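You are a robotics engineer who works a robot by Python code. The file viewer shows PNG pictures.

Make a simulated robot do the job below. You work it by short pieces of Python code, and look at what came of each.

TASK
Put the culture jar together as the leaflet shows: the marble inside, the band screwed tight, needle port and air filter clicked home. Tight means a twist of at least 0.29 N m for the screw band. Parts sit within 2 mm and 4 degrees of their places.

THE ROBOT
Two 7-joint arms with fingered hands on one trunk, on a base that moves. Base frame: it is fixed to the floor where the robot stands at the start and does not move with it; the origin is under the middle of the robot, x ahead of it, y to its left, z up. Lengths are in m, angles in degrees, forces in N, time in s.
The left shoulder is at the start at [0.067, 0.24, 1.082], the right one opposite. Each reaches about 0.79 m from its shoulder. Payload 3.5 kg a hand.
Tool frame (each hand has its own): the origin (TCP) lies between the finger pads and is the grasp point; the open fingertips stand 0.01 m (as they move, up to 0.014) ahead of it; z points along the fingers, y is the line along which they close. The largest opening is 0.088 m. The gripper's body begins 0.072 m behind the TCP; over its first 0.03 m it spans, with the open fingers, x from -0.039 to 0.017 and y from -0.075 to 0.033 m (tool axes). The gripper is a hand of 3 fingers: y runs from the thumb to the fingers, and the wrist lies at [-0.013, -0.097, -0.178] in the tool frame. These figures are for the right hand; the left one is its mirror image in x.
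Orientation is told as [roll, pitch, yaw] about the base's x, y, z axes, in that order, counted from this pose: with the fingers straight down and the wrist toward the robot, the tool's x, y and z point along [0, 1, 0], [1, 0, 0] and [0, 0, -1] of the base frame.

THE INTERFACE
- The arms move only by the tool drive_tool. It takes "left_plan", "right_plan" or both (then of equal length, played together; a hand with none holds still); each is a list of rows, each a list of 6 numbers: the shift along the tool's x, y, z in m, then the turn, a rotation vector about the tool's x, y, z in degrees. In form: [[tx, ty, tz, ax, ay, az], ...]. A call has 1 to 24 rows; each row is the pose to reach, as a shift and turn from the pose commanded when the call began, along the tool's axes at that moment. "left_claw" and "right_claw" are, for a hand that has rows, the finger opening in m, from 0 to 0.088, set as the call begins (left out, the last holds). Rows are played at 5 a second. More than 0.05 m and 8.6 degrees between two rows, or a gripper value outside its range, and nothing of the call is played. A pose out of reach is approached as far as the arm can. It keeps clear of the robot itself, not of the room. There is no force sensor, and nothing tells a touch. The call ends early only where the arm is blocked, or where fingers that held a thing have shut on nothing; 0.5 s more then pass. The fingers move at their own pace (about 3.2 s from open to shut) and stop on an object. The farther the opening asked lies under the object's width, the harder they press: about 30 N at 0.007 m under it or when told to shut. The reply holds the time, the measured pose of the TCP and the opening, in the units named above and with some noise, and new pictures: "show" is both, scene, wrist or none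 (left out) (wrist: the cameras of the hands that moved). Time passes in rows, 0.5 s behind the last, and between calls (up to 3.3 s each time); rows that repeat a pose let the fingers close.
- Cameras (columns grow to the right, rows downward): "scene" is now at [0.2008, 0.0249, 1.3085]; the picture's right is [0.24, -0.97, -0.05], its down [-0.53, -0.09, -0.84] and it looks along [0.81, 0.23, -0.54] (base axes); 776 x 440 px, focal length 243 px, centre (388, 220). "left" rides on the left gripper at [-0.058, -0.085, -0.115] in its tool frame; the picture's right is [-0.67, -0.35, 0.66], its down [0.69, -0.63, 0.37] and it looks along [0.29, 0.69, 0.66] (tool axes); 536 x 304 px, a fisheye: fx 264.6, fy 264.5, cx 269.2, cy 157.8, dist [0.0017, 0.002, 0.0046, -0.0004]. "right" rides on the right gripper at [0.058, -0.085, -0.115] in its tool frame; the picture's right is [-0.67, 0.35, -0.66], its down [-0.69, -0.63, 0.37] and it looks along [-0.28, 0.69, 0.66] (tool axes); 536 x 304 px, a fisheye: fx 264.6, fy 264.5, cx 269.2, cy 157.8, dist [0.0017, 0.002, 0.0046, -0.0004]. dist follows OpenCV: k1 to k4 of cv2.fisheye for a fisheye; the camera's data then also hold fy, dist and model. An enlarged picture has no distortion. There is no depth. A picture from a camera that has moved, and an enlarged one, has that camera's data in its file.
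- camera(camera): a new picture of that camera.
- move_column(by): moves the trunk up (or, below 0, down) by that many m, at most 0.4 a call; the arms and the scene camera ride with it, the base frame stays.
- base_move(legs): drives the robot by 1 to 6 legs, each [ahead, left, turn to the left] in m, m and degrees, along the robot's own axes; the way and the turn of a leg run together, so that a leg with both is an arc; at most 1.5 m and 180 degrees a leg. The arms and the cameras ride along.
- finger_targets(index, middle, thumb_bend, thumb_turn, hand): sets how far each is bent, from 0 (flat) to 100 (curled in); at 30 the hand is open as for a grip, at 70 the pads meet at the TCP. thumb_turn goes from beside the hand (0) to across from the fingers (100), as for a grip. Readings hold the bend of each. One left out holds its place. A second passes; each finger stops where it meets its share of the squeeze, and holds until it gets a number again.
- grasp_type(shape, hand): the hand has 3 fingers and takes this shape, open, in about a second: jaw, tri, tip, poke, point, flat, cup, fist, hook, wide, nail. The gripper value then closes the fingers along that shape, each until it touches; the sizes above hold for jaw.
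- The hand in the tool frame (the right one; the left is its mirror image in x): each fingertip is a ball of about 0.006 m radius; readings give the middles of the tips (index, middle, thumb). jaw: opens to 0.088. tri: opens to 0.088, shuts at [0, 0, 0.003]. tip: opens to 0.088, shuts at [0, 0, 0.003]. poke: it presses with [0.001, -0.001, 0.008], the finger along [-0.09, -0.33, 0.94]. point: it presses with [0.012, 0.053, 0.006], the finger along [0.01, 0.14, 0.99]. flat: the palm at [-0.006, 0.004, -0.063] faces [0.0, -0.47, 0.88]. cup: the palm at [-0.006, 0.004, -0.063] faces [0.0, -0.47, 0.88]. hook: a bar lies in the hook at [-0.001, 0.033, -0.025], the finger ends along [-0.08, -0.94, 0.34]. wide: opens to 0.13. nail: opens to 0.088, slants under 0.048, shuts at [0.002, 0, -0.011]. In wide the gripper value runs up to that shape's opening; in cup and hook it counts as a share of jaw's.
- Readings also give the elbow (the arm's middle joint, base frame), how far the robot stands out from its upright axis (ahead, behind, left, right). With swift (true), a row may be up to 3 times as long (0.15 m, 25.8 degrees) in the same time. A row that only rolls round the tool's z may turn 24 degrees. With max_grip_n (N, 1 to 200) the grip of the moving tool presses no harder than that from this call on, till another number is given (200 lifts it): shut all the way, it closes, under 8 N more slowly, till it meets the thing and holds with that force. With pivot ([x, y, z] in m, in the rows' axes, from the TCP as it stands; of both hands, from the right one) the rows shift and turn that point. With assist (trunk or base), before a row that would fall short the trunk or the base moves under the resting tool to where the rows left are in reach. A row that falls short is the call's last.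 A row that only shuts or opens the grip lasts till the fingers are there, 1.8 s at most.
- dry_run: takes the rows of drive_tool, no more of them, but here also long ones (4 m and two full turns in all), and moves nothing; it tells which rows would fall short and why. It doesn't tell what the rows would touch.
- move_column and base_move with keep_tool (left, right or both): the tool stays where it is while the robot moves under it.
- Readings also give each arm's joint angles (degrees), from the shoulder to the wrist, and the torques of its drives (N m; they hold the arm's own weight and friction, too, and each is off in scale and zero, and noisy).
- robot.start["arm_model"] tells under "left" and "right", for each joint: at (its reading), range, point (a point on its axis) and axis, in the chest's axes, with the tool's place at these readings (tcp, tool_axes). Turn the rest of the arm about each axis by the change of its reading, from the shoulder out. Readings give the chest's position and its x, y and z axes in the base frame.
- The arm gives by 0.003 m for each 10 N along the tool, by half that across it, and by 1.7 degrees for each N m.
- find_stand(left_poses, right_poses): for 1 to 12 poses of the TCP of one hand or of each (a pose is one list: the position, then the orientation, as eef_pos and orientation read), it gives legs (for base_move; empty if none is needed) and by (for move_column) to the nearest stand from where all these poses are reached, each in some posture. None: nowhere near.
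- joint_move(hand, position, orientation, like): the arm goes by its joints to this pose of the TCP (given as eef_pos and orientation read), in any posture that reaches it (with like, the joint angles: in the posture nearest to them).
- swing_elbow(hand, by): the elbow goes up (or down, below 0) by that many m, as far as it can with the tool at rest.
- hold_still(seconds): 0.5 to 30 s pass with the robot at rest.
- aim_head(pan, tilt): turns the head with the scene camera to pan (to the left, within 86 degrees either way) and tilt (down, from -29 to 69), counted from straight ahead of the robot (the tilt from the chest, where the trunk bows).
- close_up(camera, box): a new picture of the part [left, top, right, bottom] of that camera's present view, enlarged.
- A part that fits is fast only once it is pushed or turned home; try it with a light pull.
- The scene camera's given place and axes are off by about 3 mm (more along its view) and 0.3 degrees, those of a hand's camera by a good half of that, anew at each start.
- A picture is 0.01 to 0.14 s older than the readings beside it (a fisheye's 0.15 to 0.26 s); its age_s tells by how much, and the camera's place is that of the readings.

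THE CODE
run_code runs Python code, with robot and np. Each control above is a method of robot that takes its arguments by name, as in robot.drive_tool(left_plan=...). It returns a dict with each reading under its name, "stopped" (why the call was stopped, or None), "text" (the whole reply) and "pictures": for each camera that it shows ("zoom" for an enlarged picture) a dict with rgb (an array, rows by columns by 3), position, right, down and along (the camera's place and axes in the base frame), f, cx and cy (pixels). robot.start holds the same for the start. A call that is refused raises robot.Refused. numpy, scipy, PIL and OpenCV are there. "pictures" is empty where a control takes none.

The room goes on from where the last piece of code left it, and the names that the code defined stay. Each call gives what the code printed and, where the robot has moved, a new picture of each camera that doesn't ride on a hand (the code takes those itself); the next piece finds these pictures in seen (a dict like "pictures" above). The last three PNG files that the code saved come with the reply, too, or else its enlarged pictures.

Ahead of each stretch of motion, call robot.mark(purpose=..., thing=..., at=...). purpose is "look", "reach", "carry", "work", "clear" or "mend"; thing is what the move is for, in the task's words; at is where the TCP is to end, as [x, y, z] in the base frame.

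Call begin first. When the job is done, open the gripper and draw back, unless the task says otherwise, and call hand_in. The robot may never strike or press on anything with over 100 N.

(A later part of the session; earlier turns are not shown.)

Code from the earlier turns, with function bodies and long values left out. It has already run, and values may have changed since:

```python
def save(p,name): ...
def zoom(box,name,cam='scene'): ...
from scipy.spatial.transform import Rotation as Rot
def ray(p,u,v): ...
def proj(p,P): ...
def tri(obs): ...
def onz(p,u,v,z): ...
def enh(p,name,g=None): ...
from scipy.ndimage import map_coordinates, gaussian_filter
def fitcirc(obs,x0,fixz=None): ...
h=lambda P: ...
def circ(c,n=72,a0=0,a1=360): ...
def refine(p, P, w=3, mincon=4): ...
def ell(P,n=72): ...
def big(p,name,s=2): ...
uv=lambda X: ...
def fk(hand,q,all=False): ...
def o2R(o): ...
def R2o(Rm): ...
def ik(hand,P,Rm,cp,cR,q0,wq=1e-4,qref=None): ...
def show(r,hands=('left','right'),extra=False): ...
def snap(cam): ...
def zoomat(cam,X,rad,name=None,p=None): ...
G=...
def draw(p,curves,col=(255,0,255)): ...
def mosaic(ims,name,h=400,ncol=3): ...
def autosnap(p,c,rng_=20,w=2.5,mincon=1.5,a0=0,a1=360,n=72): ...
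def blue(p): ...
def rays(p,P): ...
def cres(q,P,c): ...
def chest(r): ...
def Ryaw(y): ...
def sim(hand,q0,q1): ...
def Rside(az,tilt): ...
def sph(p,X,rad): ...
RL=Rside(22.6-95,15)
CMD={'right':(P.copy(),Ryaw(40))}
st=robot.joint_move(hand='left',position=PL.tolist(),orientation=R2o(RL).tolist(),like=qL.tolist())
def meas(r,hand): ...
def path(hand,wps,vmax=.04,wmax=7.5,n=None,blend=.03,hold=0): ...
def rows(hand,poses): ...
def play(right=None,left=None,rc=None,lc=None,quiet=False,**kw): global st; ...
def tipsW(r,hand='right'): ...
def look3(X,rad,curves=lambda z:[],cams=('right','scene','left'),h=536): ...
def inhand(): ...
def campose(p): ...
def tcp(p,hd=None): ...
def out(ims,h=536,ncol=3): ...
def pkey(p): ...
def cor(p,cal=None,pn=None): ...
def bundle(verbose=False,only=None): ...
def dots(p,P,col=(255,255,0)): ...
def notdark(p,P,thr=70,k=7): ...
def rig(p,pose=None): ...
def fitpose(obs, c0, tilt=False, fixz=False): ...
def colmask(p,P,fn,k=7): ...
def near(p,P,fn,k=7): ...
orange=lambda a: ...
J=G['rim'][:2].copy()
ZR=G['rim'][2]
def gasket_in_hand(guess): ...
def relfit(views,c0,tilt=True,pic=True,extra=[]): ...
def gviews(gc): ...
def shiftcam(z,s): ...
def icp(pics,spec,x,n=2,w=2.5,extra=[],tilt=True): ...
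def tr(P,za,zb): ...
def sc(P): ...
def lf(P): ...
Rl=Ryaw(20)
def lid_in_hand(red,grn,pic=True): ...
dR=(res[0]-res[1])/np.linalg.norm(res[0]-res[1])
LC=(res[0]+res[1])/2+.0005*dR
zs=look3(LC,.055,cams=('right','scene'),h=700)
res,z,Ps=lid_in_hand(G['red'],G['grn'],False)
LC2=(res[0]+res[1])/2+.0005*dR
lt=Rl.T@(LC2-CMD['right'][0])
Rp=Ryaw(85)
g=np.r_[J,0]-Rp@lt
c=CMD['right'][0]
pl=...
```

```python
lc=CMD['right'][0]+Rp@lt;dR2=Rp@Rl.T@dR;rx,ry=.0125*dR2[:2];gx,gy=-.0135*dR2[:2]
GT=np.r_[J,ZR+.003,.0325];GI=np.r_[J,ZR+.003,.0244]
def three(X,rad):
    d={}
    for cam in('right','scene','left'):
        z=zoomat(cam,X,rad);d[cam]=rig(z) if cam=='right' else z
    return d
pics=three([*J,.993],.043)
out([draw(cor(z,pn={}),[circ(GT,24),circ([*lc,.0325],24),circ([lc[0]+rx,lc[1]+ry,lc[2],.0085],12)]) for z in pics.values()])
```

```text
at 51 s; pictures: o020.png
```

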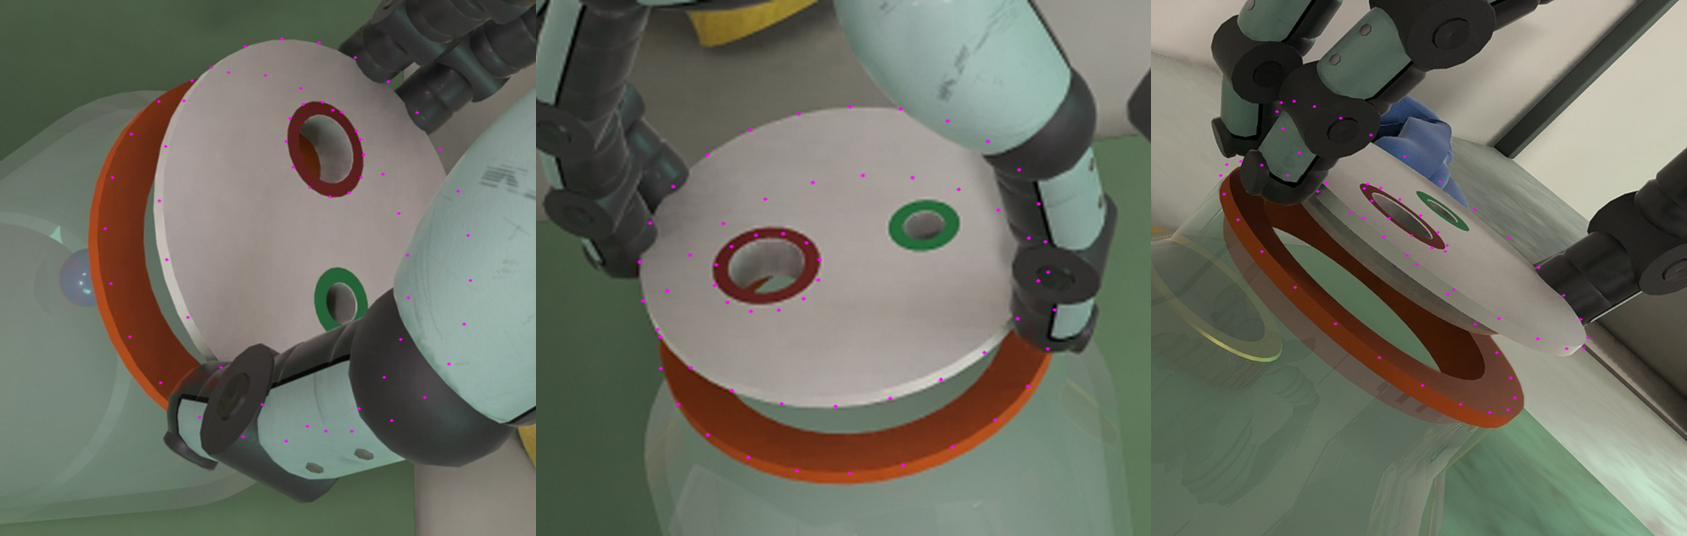

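```python
GB=np.r_[J,ZR,.0325]
vs={}
for cam,a in(('right',(165,250)),('scene',(165,250)),('left',(80,250))):
    z=pics[cam]
    vs[cam]=(z,[(autosnap(z,GB,12,3,1.5,a[0]-35,a[1]),GB)],[(autosnap(z,[lc[0]+rx,lc[1]+ry,lc[2],.0085],12),.0085,0,rx,ry),(autosnap(z,[lc[0]+gx,lc[1]+gy,lc[2],.0057],12),.0057,0,gx,gy)])
x=relfit(vs,lc,pic=False)
specL={'right':([(GB,(130,250)),(GI,(170,250))],[(.0085,0,(0,360),rx,ry),(.0057,0,(0,220),gx,gy),(.0325,0,(105,240)),(.0325,0,(30,60))]),
 'scene':([(GB,(125,280)),(GI,(160,255))],[(.0085,0,(0,360),rx,ry),(.0057,0,(0,360),gx,gy),(.0325,0,(0,70)),(.0325,0,(110,250))]),
 'left':([(GB,(60,215)),(GT,(220,290)),(GI,(80,290))],[(.0085,0,(0,360),rx,ry),(.0057,0,(0,360),gx,gy),(.0325,0,(-130,10))])}
x=icp(pics,specL,x,n=1,w=5);x=icp(pics,specL,x,extra=[(.0229,-.008)]);print('offset mm',(x[:3]-GT[:3])*1000)
```

```text
obj [0.5951 0.3813 1.0024] tilt [-0.07  1.63] med 0.057 shifts {'right': array([1. , 0.8, 0. ]), 'scene': array([-0.1,  0.7, -0.5]), 'left': array([ 0.8,  1.4, -0.4])}
obj [0.5953 0.3812 1.0024] tilt [-0.1   1.74] med 0.062 shifts {'right': array([1.1, 0.6, 0.1]), 'scene': array([-0.6,  0.3,  0.4]), 'left': array([ 0.8,  1.4, -0.3])}
obj [0.5954 0.3811 1.0024] tilt [-0.13  1.76] med 0.05 shifts {'right': array([1.2, 0.6, 0. ]), 'scene': array([-0.6,  0.2,  0.4]), 'left': array([ 0.9,  1.3, -0.4])}
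obj [0.5954 0.3811 1.0023] tilt [-0.14  1.77] med 0.05 shifts {'right': array([ 1.2,  0.6, -0. ]), 'scene': array([-0.6,  0.2,  0.4]), 'left': array([ 0.9,  1.3, -0.4])}
offset mm [ 1.6485  1.0933 15.7843]
at 51 s; pictures: o021.png, o022.png
```

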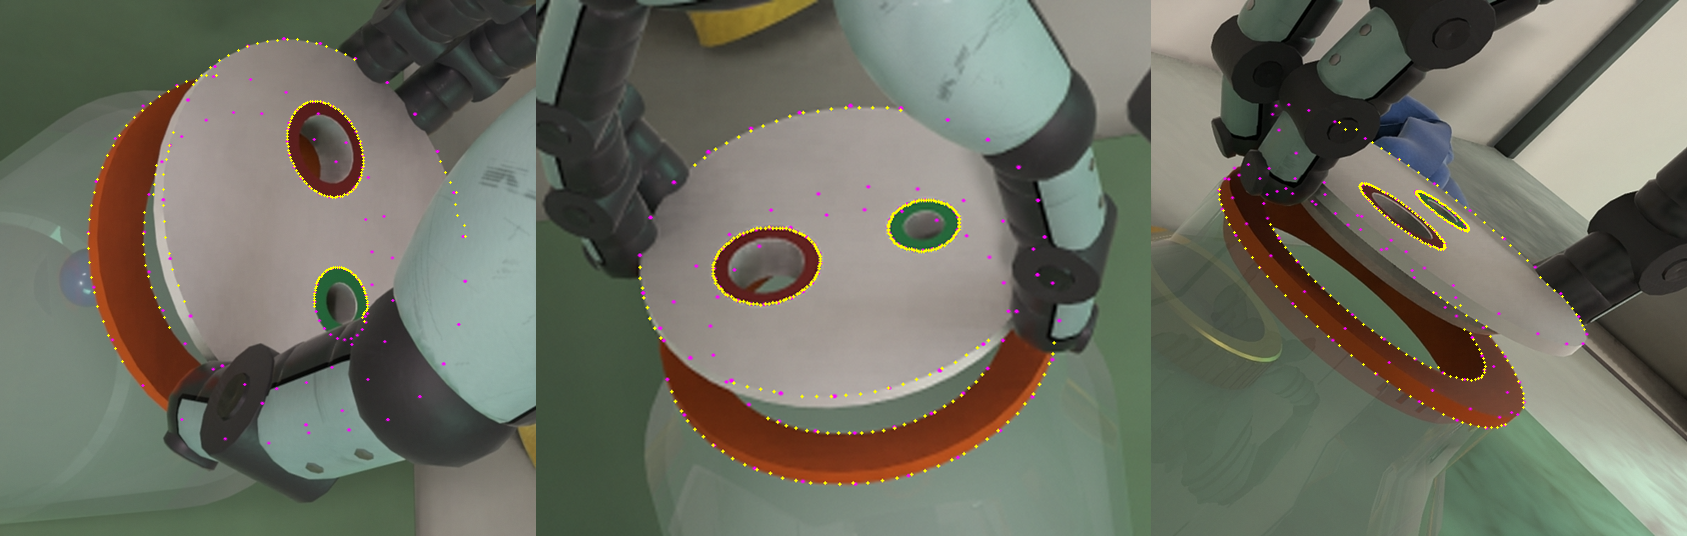

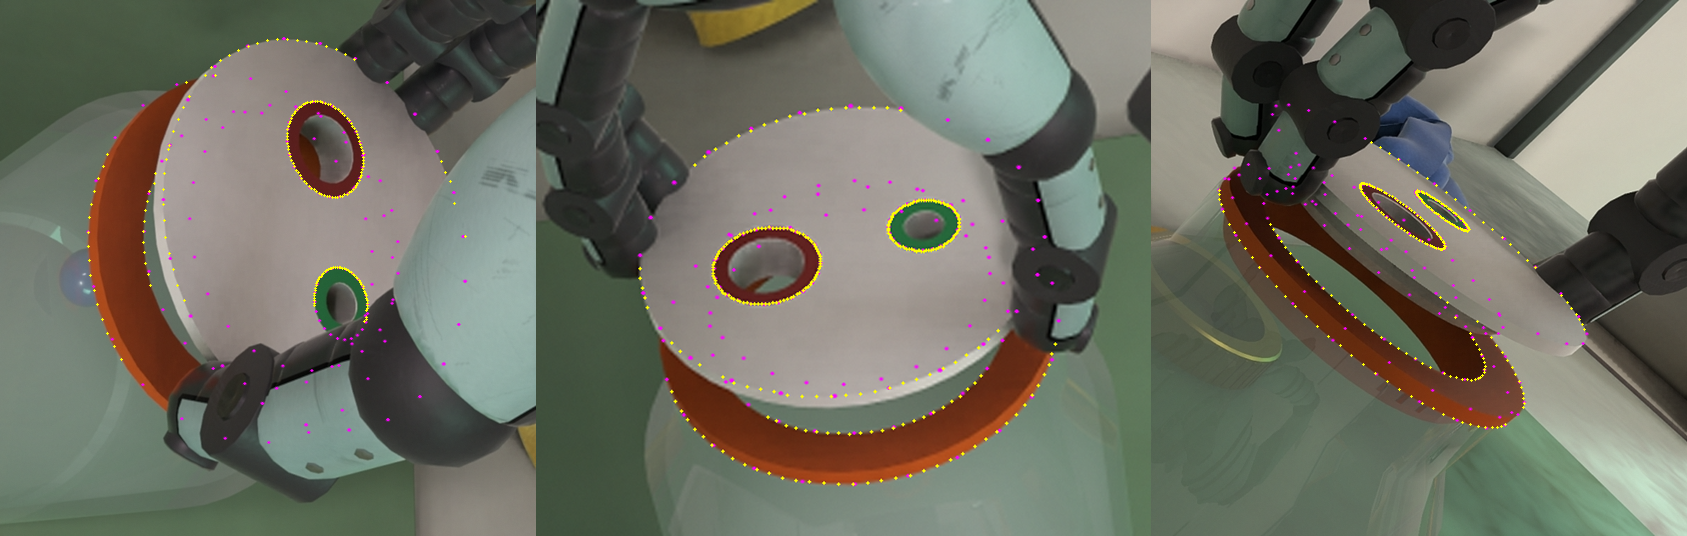

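```python
c=CMD['right'][0];d=GT[:3]-x[:3]
Rq=Rot.from_rotvec([-x[3],-x[4],0]).as_matrix()@Rp
t=c+[d[0],d[1],d[2]+.0029]
play(right=path('right',[(c+[d[0],d[1],-.004],Rq),(t,Rq)],n=5,blend=0,wmax=15))
zs=look3([*J,.985],.045,lambda z:[circ([*J,ZR+.0055,.0325],24)])
```

```text
t 52.2 stopped None
right [0.5902, 0.3775, 0.9918] [-1.6, -0.1, 84.9] w 0.0605 bend [42.0, 41.0, 45.0, 99.0]
   q [51.9, 21.1, -38.1, 85.7, 78.9, -85.3, 13.5] tau [11.83, 1.53, 5.14, 2.87, 0.13, 0.15, 0.0] el [0.4916, 0.0177, 1.0974]
   tips [[0.0038, 0.0367, 0.004], [-0.0092, 0.0367, 0.004], [0.0009, -0.0351, 0.0017]]
   err mm [ 0.1515 -0.1416  0.6843] deg [-0.18  0.17 -0.1 ]
at 52 s; pictures: scene, o023.png
```

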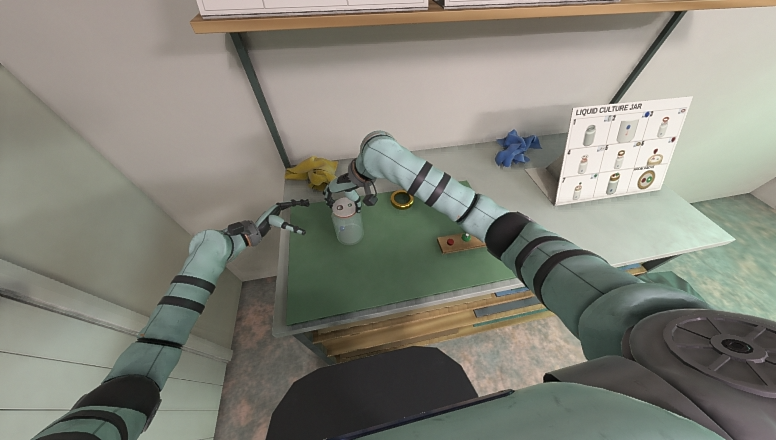

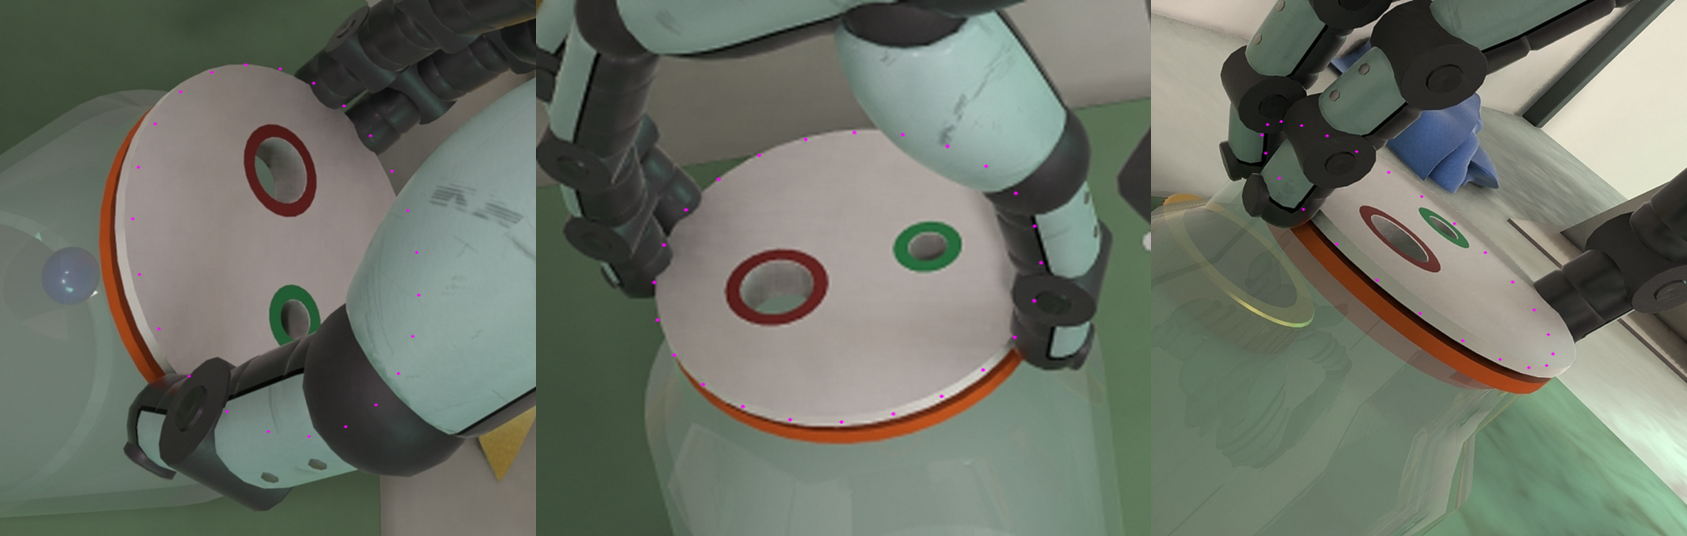

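```python
def lidfit(lc,free=False,spec=None):
    pics=three([*J,.987],.043);vs={}
    if spec: pics={k:pics[k] for k in spec}
    for cam,a in(('right',(175,250)),('scene',(170,250)),('left',(140,230))):
        if cam not in pics: continue
        z=pics[cam]
        vs[cam]=(z,[(autosnap(z,GB,12,3,1.5,a[0]-25,a[1]),GB)],[(autosnap(z,[lc[0]+rx,lc[1]+ry,lc[2],.0085],18),.0085,0,rx,ry),(autosnap(z,[lc[0]+gx,lc[1]+gy,lc[2],.0057],18),.0057,0,gx,gy)])
    x=relfit(vs,lc,pic=False)
    sp=spec or {'right':([(GB,(150,250))],[(.0085,0,(0,360),rx,ry),(.0057,0,(0,220),gx,gy),(.0325,0,(105,240)),(.0325,0,(45,65))]),
 'scene':([(GB,(140,250))],[(.0085,0,(0,360),rx,ry),(.0057,0,(0,360),gx,gy),(.0325,0,(0,70)),(.0325,0,(110,250))]),
 'left':([(GB,(100,215))],[(.0085,0,(0,360),rx,ry),(.0057,0,(0,360),gx,gy),(.0325,0,(-130,10))])}
    x=icp(pics,sp,x,n=3,w=3);print('offset mm',(x[:3]-GT[:3])*1000);return x,pics
x,pics=lidfit(np.r_[J,ZR+.007])
out([zoomat('left',[*J,.96],.07)['rgb'],zoomat('left',[J[0]-.025,J[1]-.02,.985],.018)['rgb']],h=850)
```

```text
obj [0.5924 0.3777 0.9896] tilt [-0.07  0.89] med 0.07 shifts {'right': array([-0.1, -1.4, -0.1]), 'scene': array([-1.7, -2. , -0.4]), 'left': array([ 8. , -9.1, -5. ])}
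obj [0.5924 0.3776 0.99  ] tilt [-0.32  0.82] med 0.068 shifts {'right': array([-0.3, -1.8,  0.6]), 'scene': array([-0.7, -1.8, -1.2]), 'left': array([ 3.9, -4.7, -2.9])}
obj [0.5924 0.3774 0.9902] tilt [-0.44  0.74] med 0.082 shifts {'right': array([-0.3, -1.9,  0.7]), 'scene': array([-0.6, -1.9, -1.2]), 'left': array([ 1.7, -2.4, -1.9])}
obj [0.5924 0.3774 0.9901] tilt [-0.47  0.68] med 0.081 shifts {'right': array([-0.3, -1.9,  0.7]), 'scene': array([-0.6, -1.9, -1.2]), 'left': array([ 1.1, -1.7, -1.6])}
offset mm [-1.3365 -2.5839  3.5743]
at 52 s; pictures: o024.png, o025.png
```

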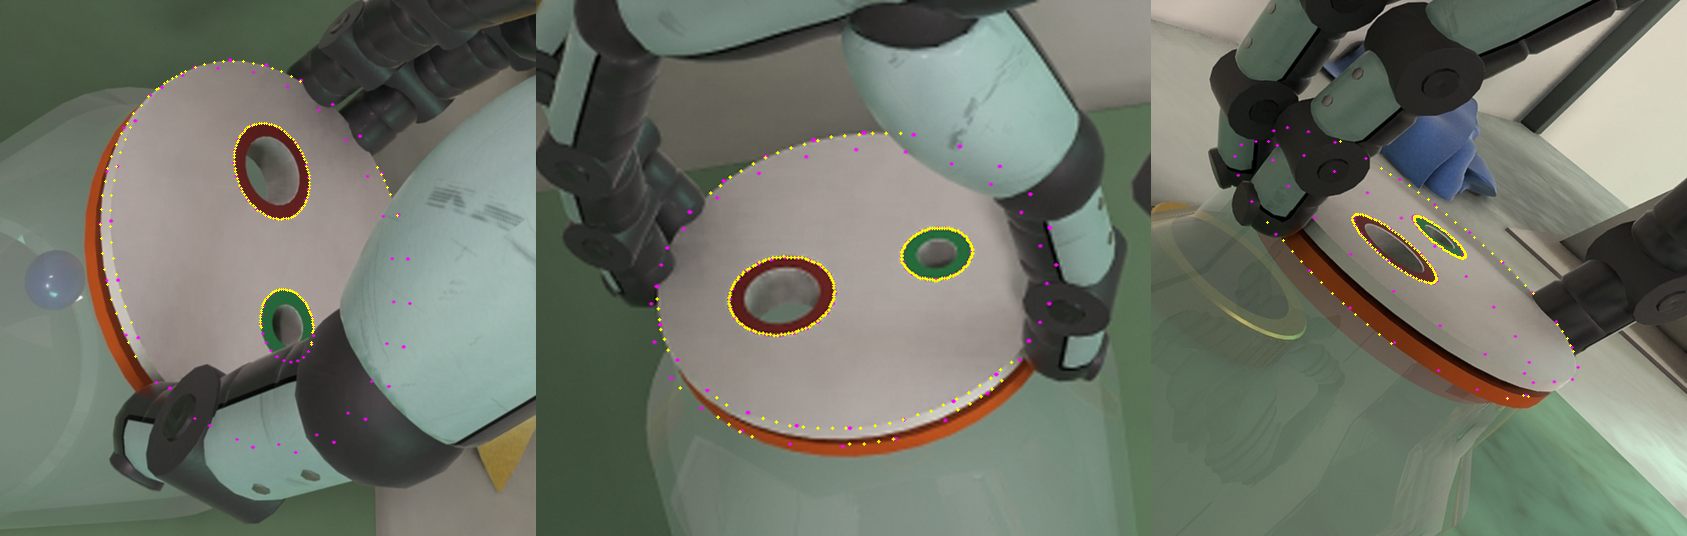

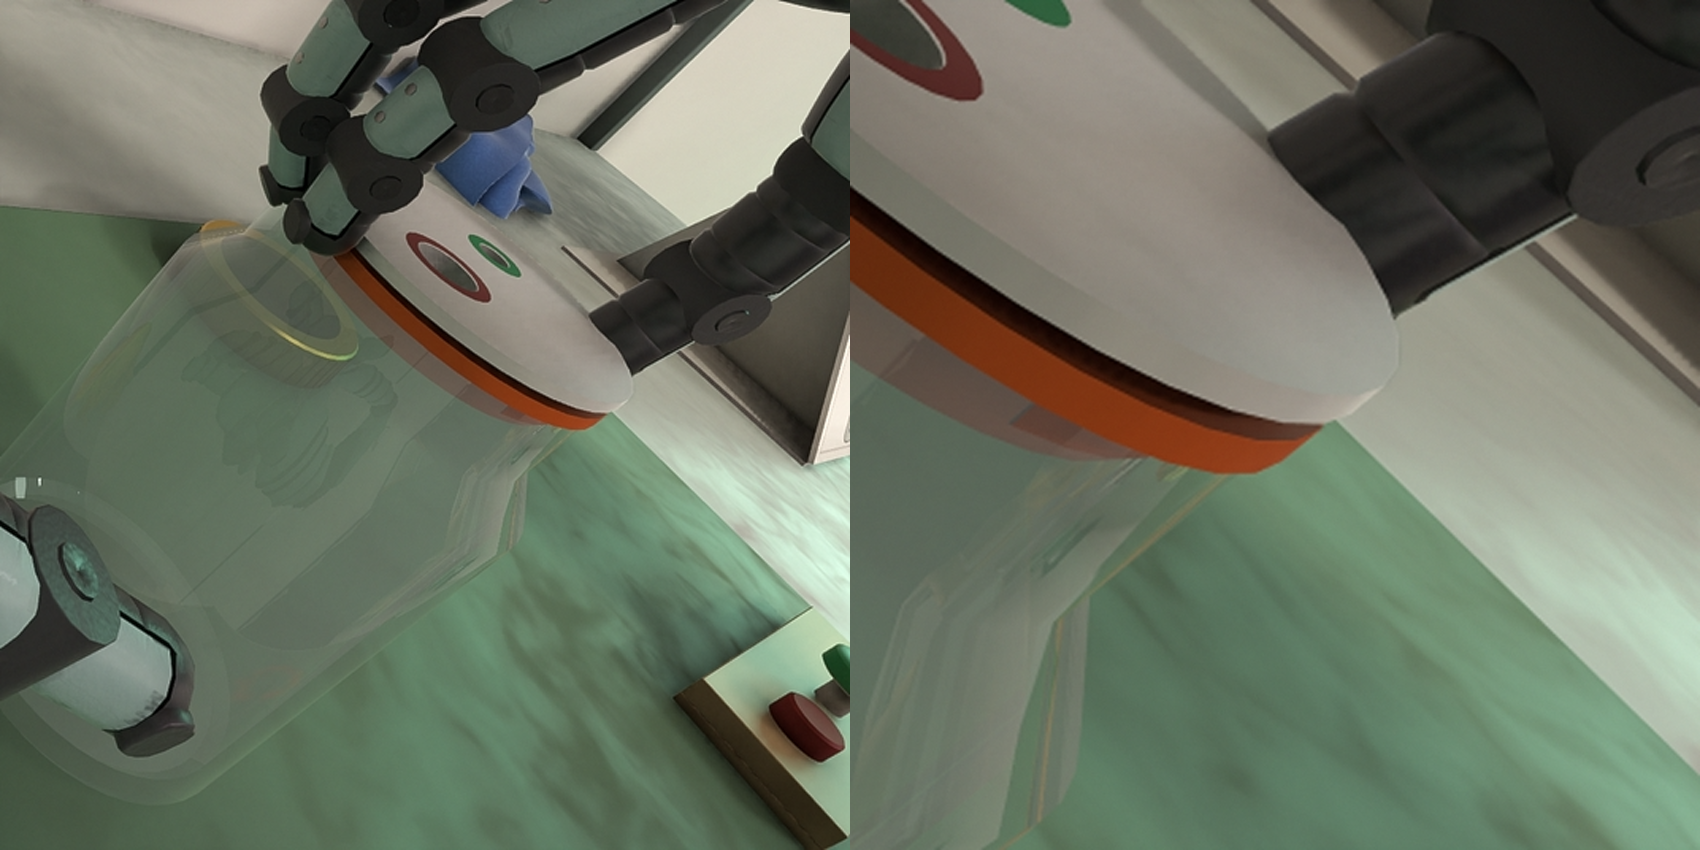

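```python
def sedge(z,P,ctr,w=12,fn=lambda a:a[...,0]-a[...,1],mincon=4):
    img=gaussian_filter(fn(z['rgb'].astype(float)),.8);o=[]
    T=np.gradient(P,axis=0);N=np.c_[T[:,1],-T[:,0]];N/=np.linalg.norm(N,axis=1)[:,None];N*=np.sign(((P-ctr)*N).sum(1))[:,None]
    s=np.arange(-w,w+.01,.25)
    for q,n in zip(P,N):
        xy=q+s[:,None]*n;g_=gaussian_filter(-np.gradient(map_coordinates(img,[xy[:,1],xy[:,0]],order=1,mode='nearest'),.25),2);i=g_.argmax()
        if g_[i]>mincon and 0<i<len(s)-1:o.append(xy[i])
    return np.array(o)
def oedge(z,c,arc,**k):
    q=cor(z,pn={});return sedge(z,proj(q,circ(c,40,*arc)),proj(q,np.array(c[:3]))[0],**k)
def lidfit(lc,arcs):
    pics=three([*J,.987],.043) if 'right' in arcs else {k:zoomat(k,[*J,.987],.043) for k in arcs};vs={}
    for cam,(a,la) in arcs.items():
        z=pics[cam]
        vs[cam]=(z,[(oedge(z,GB,a,w=16),GB)],[(autosnap(z,[lc[0]+rx,lc[1]+ry,lc[2],.0085],18),.0085,0,rx,ry),(autosnap(z,[lc[0]+gx,lc[1]+gy,lc[2],.0057],18),.0057,0,gx,gy)])
    x=relfit(vs,lc,pic=False);Rt=Rot.from_rotvec([x[3],x[4],0]).as_matrix()
    for i,(cam,(a,la)) in enumerate(arcs.items()):
        z=pics[cam];q=shiftcam(z,x[5+3*i:8+3*i])
        for arc in la: vs[cam][2].append((refine(z,proj(q,x[:3]+circ([0,0,0,.0325],40,*arc)@Rt.T),3,1),.0325,0))
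    x=relfit(vs,x);print('offset mm',(x[:3]-GT[:3])*1000);return x,pics
x,pics=lidfit(np.r_[J,ZR+.007],{'right':((150,250),[(105,240)]),'scene':((145,255),[(0,70),(110,250)]),'left':((110,215),[(-130,10)])})
```

```text
obj [0.5932 0.3804 0.9909] tilt [-0.35  0.6 ] med 0.059 shifts {'right': array([0.5, 1.1, 1.4]), 'scene': array([ 0.3,  1.1, -0.6]), 'left': array([ 2.1,  0.8, -1. ])}
obj [0.5932 0.3803 0.9909] tilt [-0.51  0.75] med 0.071 shifts {'right': array([0.5, 1. , 1.5]), 'scene': array([-0.3,  0.8,  0.2]), 'left': array([ 1.8,  1.1, -0.9])}
offset mm [-0.5494  0.3207  4.347 ]
at 52 s; pictures: o026.png
```

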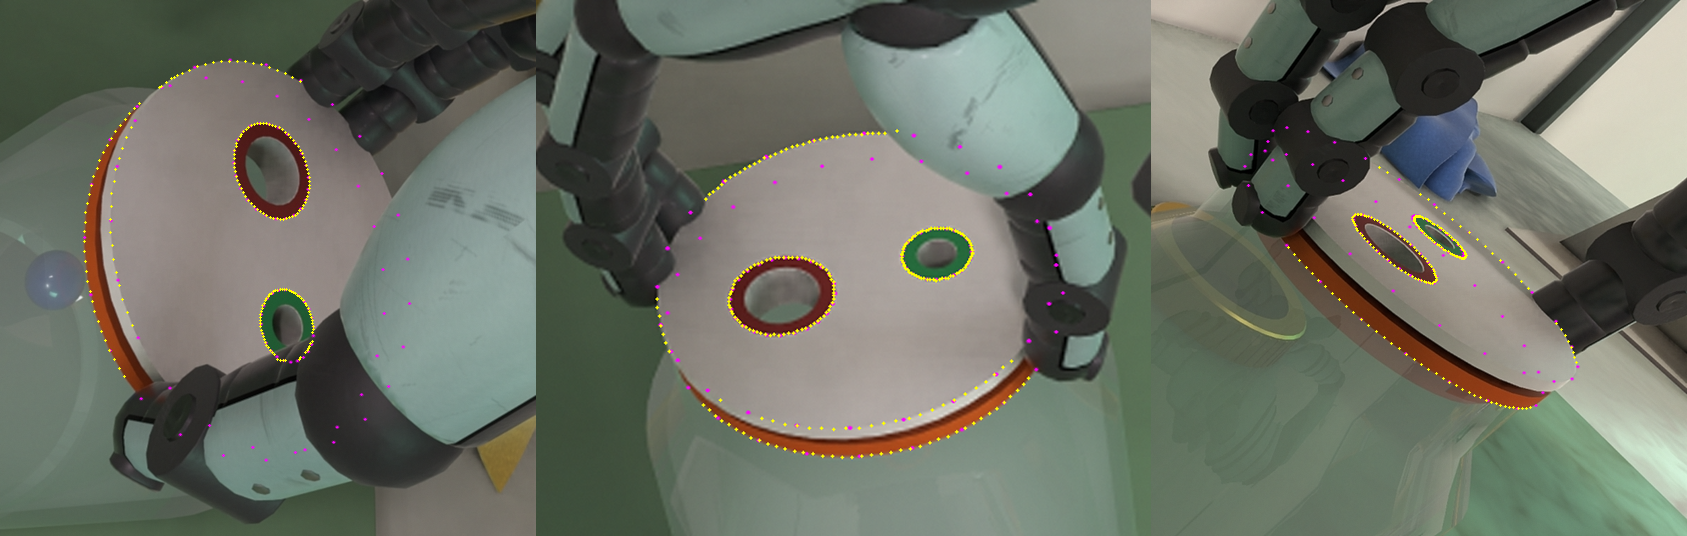

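```python
c=CMD['right'][0]
robot.mark(purpose='clear',thing='lid',at=[float(c[0]),float(c[1]),1.03])
play(right=[(c+[.0003,-.0002,-.0008],CMD['right'][1])],rc=.088)
BC=G['b_in'].copy();Rb=Ryaw(60);g=BC[:3]+Rb@[.0015,-.0007,0]
robot.mark(purpose='reach',thing='screw band',at=[float(g[0]),float(g[1]),0.874])
c=CMD['right'][0]
pl=path('right',[([c[0],c[1],1.04],Rp),([c[0]+.085,c[1]-.07,1.03],Ryaw(72)),([g[0],g[1],.96],Rb),([g[0],g[1],.9],Rb)],vmax=.035,blend=.025)
print(np.array([p for p,_ in pl])[:8]);print(robot.dry_run(right_plan=rows('right',pl))['text'])
play(right=pl)
```

```text
t 53.7 stopped None
right [0.5895, 0.3777, 0.9907] [-1.6, 0.0, 84.9] w 0.0874 bend [31.0, 30.0, 28.0, 97.0]
   q [51.8, 21.0, -38.1, 85.5, 78.8, -85.0, 13.2] tau [13.38, 1.73, 5.64, 3.12, 0.19, 0.24, 0.02] el [0.4884, 0.0184, 1.0983]
   tips [[0.0053, 0.0486, 0.0026], [-0.0099, 0.0506, 0.0036], [-0.0001, -0.0514, 0.0007]]
   err mm [-0.8485  0.2584  0.3843] deg [-0.28  0.18 -0.1 ]
[[0.5903 0.3774 0.9968]
 [0.5904 0.3774 1.0164]
 [0.5985 0.3708 1.0359]
 [0.6211 0.3521 1.0364]
 [0.6462 0.3315 1.0334]
 [0.6708 0.3114 1.0286]
 [0.6934 0.2942 1.0144]
 [0.715  0.2784 0.9957]]
every row is in reach
right fingertips at the last pose, as now bent (base frame): [[0.777, 0.293, 0.898], [0.79, 0.287, 0.896], [0.731, 0.204, 0.899]]
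t 57.3 stopped None
right [0.7575, 0.2473, 0.9005] [0.0, 0.0, 60.1] w 0.087 bend [31.0, 30.0, 31.0, 97.0]
   q [48.1, 27.4, -29.3, 57.9, 74.0, -65.2, -3.3] tau [14.13, 3.79, 4.81, 2.92, 0.28, 0.32, -0.02] el [0.4922, -0.0216, 1.0997]
   tips [[0.0053, 0.0486, 0.0026], [-0.0099, 0.0506, 0.0036], [-0.0001, -0.0514, 0.0007]]
   err mm [ 1.3007 -0.9466  0.5   ] deg [0.  0.  0.1]
at 57 s; pictures: scene
```

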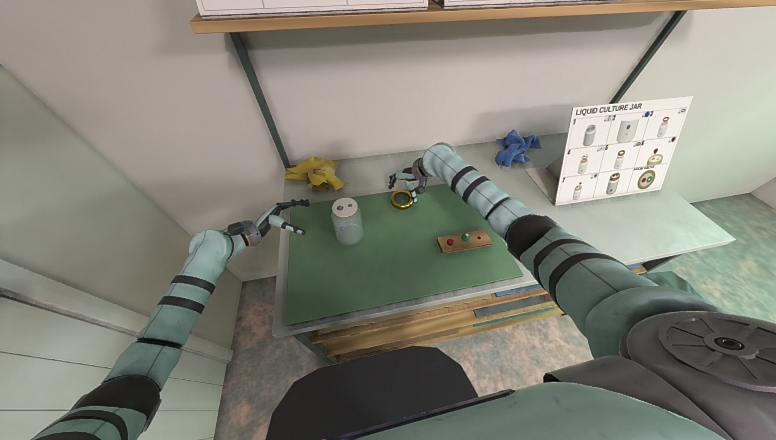

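```python
x,pics=lidfit(np.r_[J,ZR+.0055],{'scene':((135,280),[(-60,100)]),'left':((70,215),[(-130,30)])})
out([zoomat('left',[*J,.975],.05)['rgb'],zoomat('scene',[*J,.975],.05)['rgb']],h=800)
z=rig(zoomat('right',BC,.048));q=cor(z,pn={});P=autosnap(z,BC,a0=-10,a1=200);bc=fitpose([(q,P,BC[3],0)],BC,fixz=True);print(bc,fitpose([(q,P,BC[3],0)],BC),BC)
out([dots(draw(q,[circ([*bc[0],.0279],24),circ([*(bc[0]-[0,0,.018]),.0375],36)]),P)],h=700)
```

```text
obj [0.5939 0.3801 0.9892] tilt [0.28 0.05] med 0.047 shifts {'scene': array([ 0.1,  1. , -0.3]), 'left': array([ 1.6,  1.2, -0.8])}
obj [0.5939 0.3801 0.9892] tilt [0.17 0.33] med 0.054 shifts {'scene': array([-0.4,  0.7,  0.4]), 'left': array([ 1.2,  1.8, -0.5])}
offset mm [0.1285 0.0959 2.6226]
(array([0.7558, 0.2493, 0.8792]), array([0., 0.]), 0.028) (array([0.756 , 0.2495, 0.8789]), array([0., 0.]), 0.021) [0.7578 0.2481 0.8792 0.0279]
at 57 s; pictures: o027.png, o028.png, o029.png
```

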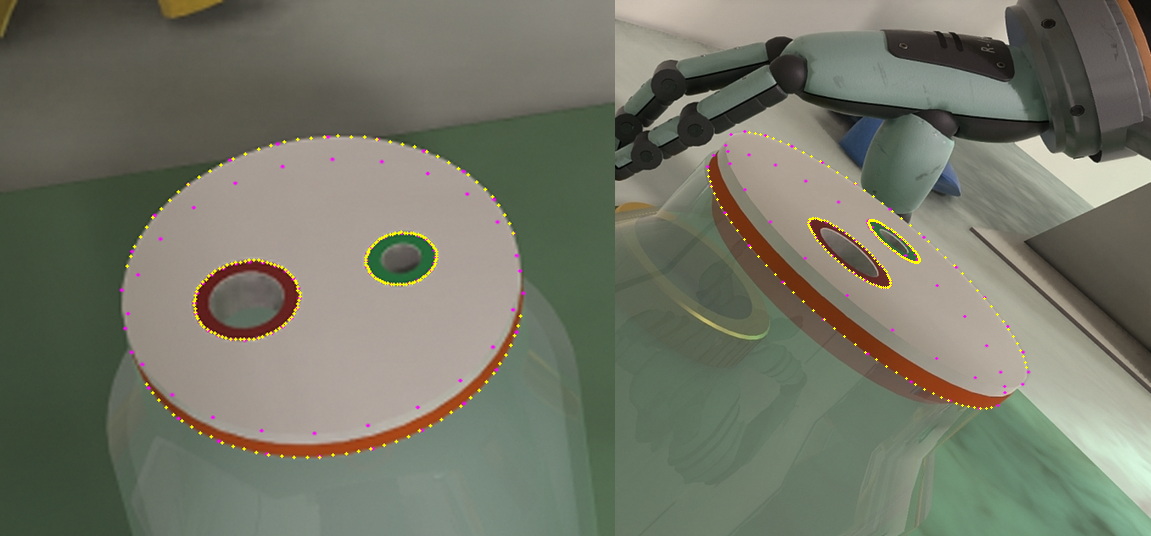

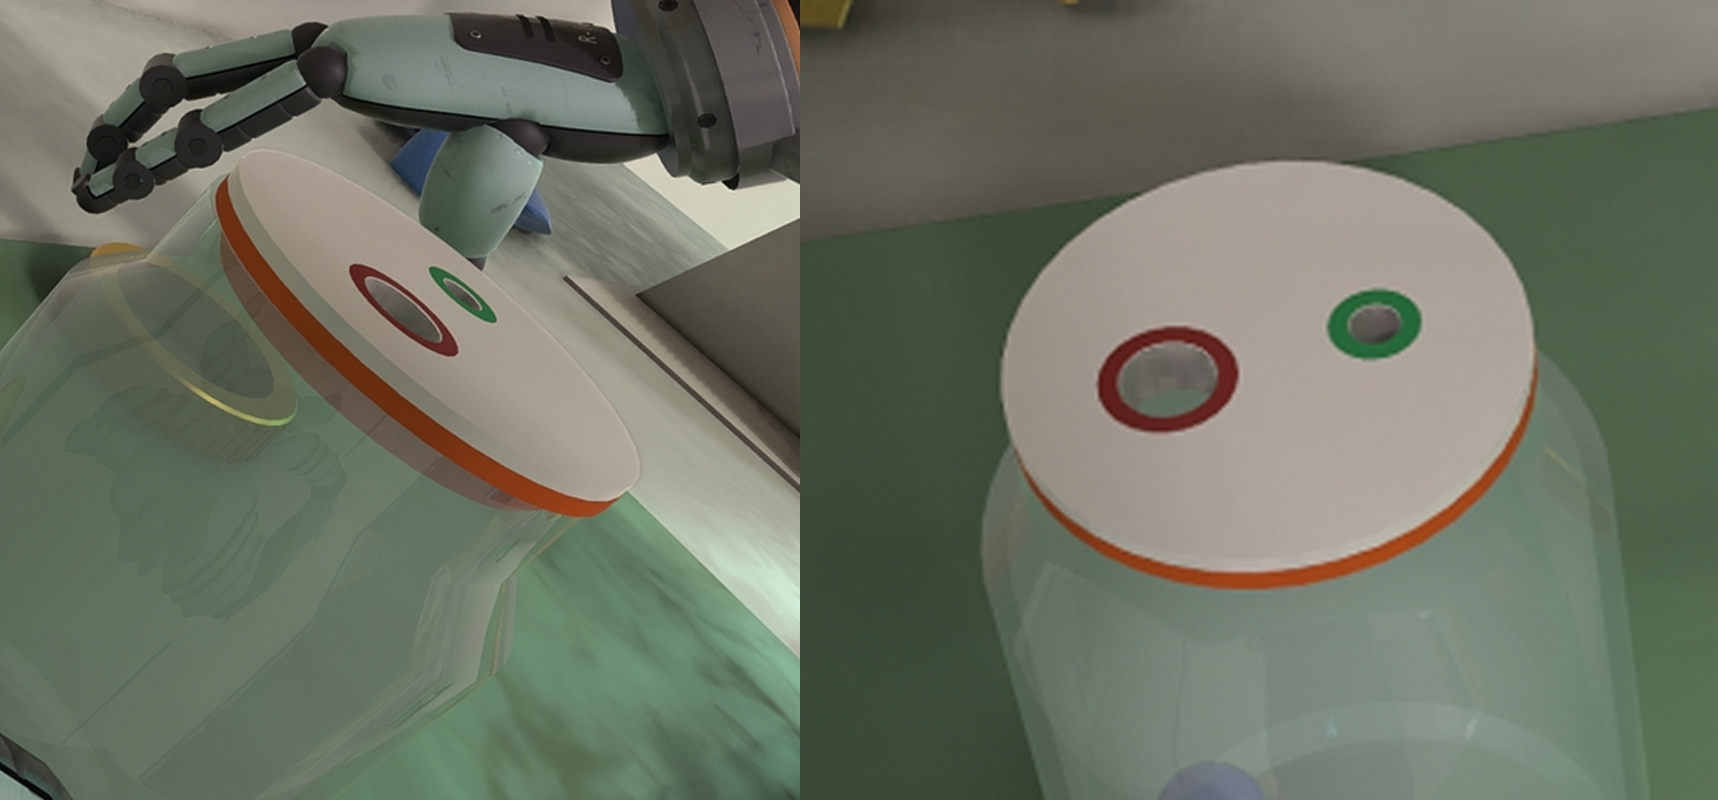

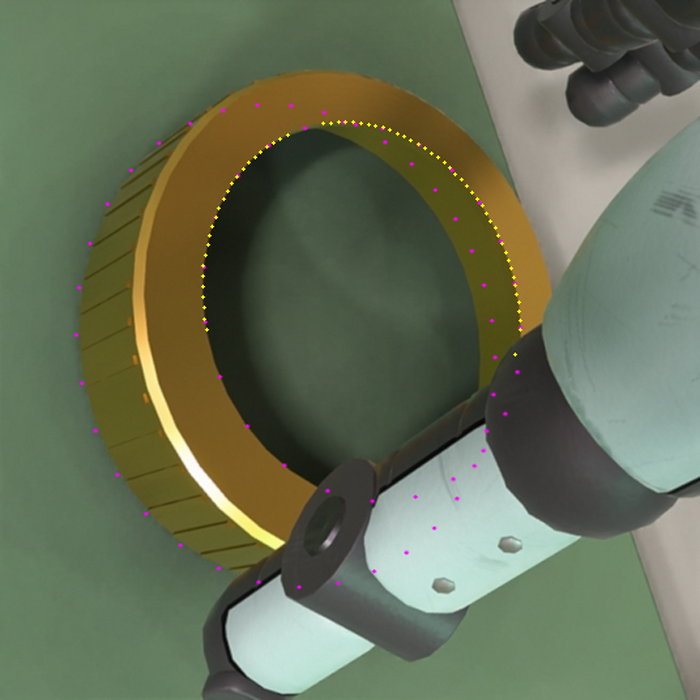

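```python
LIDTOP=x[:3].copy()
g=bc[0]+Rb@[.0015,-.0007,0]
GL=np.r_[J,.922]-RL@[.001,.0007,.001]
robot.mark(purpose='reach',thing='screw band and jar',at=[float(g[0]),float(g[1]),0.8765])
pL=path('left',[(GL-.05*RL[:,2],RL),(GL,RL)],vmax=.018,blend=.02)
pR=path('right',[([g[0],g[1],.8765],Rb)],n=len(pL))
print(robot.dry_run(left_plan=rows('left',pL))['text'])
play(right=pR,left=pL)
z=zoomat('scene',[*J,.93],.075);a=draw(cor(z),[circ([*J,.922,.0395],36),circ([*LIDTOP,.0325],24)]+[sph(z,t,.0055) for t in tipsW(st,'left')])
z2=zoomat('left',[*J,.94],.07);b=draw(cor(z2),[circ([*J,.922,.0395],36),circ([*LIDTOP,.0325],24)]+[sph(z2,t,.0055) for t in tipsW(st,'left')])
b=dots(b,proj(cor(rig(z2)),circ([*LIDTOP,.0325],24)))
out([a,b,zoomat('right',BC,.06)['rgb']])
```

```text
every row is in reach
left fingertips at the last pose, as now bent (base frame): [[0.641, 0.392, 0.928], [0.641, 0.395, 0.914], [0.546, 0.364, 0.923]]
t 59.4 stopped None
right [0.7546, 0.2489, 0.8782] [0.0, 0.0, 60.1] w 0.087 bend [31.0, 30.0, 31.0, 97.0]
   q [47.4, 25.6, -29.7, 54.5, 72.8, -61.7, -6.7] tau [13.88, 4.5, 4.58, 3.34, 0.26, 0.28, 0.05] el [0.4891, -0.0149, 1.0918]
   tips [[0.0053, 0.0486, 0.0026], [-0.0099, 0.0506, 0.0036], [-0.0001, -0.0514, 0.0007]]
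left [0.5935, 0.3821, 0.9237] [-75.0, 0.3, 17.4] w 0.0877 bend [30.0, 30.0, 30.0, 97.0]
   q [24.8, 14.6, -23.2, 72.2, 105.5, -40.0, 13.9] tau [10.43, 1.28, 2.97, 4.97, 0.22, 0.16, -0.01] el [0.1634, 0.5119, 1.0008]
   tips [[-0.0048, 0.0488, 0.0015], [0.0083, 0.0497, 0.0036], [0.0003, -0.0499, 0.0009]]
   err mm [ 0.4339 -0.5856  1.7   ] deg [0.  0.  0.1]
   err mm [0.6148 1.6289 0.4753] deg [-0.09  0.29 -0.2 ]
at 59 s; pictures: scene, o030.png
```

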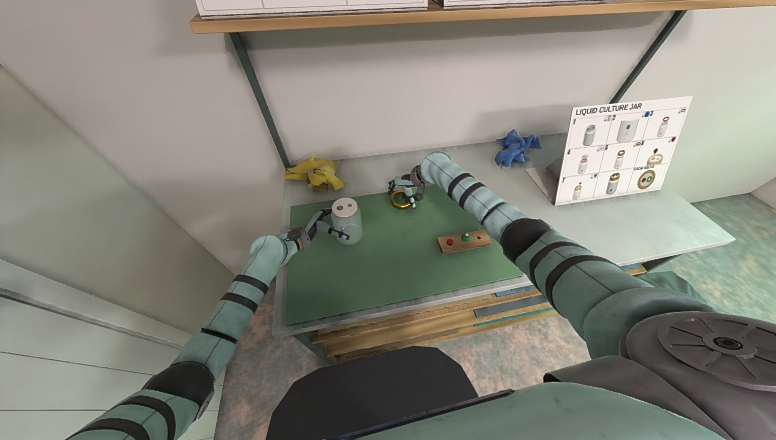

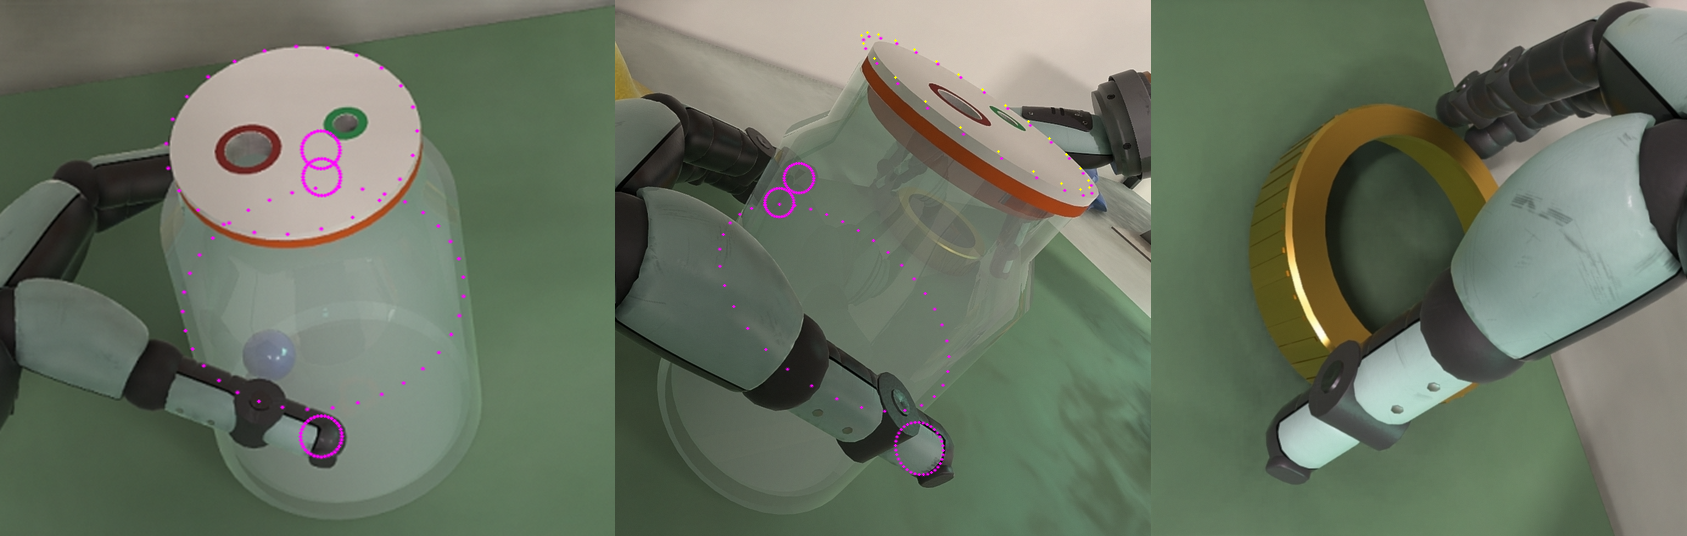

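```python
z=rig(zoomat('left',LIDTOP,.042));q=cor(z,pn={})
P1=oedge(z,GB,(80,215),w=20);P2=autosnap(z,[LIDTOP[0]+rx,LIDTOP[1]+ry,LIDTOP[2],.0085],20);P3=autosnap(z,[LIDTOP[0]+gx,LIDTOP[1]+gy,LIDTOP[2],.0057],20)
ob=[(q,P1,.0325,-.0056),(q,P2,.0085,0,rx,ry),(q,P3,.0057,0,gx,gy)]
f=fitpose(ob,LIDTOP);P4=refine(z,proj(q,circ([*f[0],.0325],60,-130,70)),3,1);f=fitpose(ob+[(q,P4,.0325,0)],LIDTOP);print(f)
jt=RL.T@(np.r_[f[0][:2],.922]-GL);print('jar in left tool',jt)
assert abs(jt[1])<.004 and abs(jt[2])<.007
zh=RL[:,2]*[1,1,0];zh/=np.linalg.norm(zh)
GL2=GL+RL[:,1]*(jt[1]-.0008)*.7+zh*(jt[2]-.0005)
robot.mark(purpose='reach',thing='screw band and jar',at=[float(g[0]),float(g[1]),0.8765])
play(right=[CMD['right']]*4,left=[(GL2,RL)]*4,rc=.06,lc=.062,max_grip_n=16)
zs=look3([*J,.93],.075,lambda z:[circ([*LIDTOP,.0325],24),circ([*J,.863,.0395],24)],cams=('scene','left'),h=700)
out([zoomat('right',BC,.06)['rgb'],zoomat('scene',BC,.06)['rgb']])
```

```text
(array([0.5929, 0.3769, 0.9889]), array([-0., -0.]), 0.069)
jar in left tool [ 0.0003 -0.001   0.0036]
t 60.7 stopped None
right [0.7534, 0.249, 0.8762] [0.0, 0.0, 60.1] w 0.0736 bend [40.0, 39.0, 34.0, 98.0]
   q [47.3, 25.6, -29.7, 54.4, 72.8, -61.6, -6.8] tau [13.67, 4.11, 4.69, 3.06, 0.26, 0.27, 0.04] el [0.4909, -0.0162, 1.0884]
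   tips [[0.0047, 0.0391, 0.0044], [-0.0103, 0.0404, 0.0027], [0.0001, -0.04, 0.0042]]
left [0.5929, 0.3777, 0.9244] [-75.0, 0.3, 17.4] w 0.0752 bend [36.0, 36.0, 36.0, 98.0]
   q [24.6, 14.5, -23.6, 72.8, 104.7, -39.4, 14.5] tau [10.16, 0.38, 3.49, 5.0, 0.34, 0.2, -0.04] el [0.1611, 0.512, 1.0009]
   tips [[-0.0048, 0.0432, 0.0041], [0.009, 0.0429, 0.003], [-0.0005, -0.0424, 0.0025]]
   err mm [-0.7661 -0.4856 -0.3   ] deg [0.  0.  0.1]
   err mm [0.3073 0.5776 1.1753] deg [-0.09  0.29 -0.2 ]
at 61 s; pictures: scene, o031.png, o032.png
```

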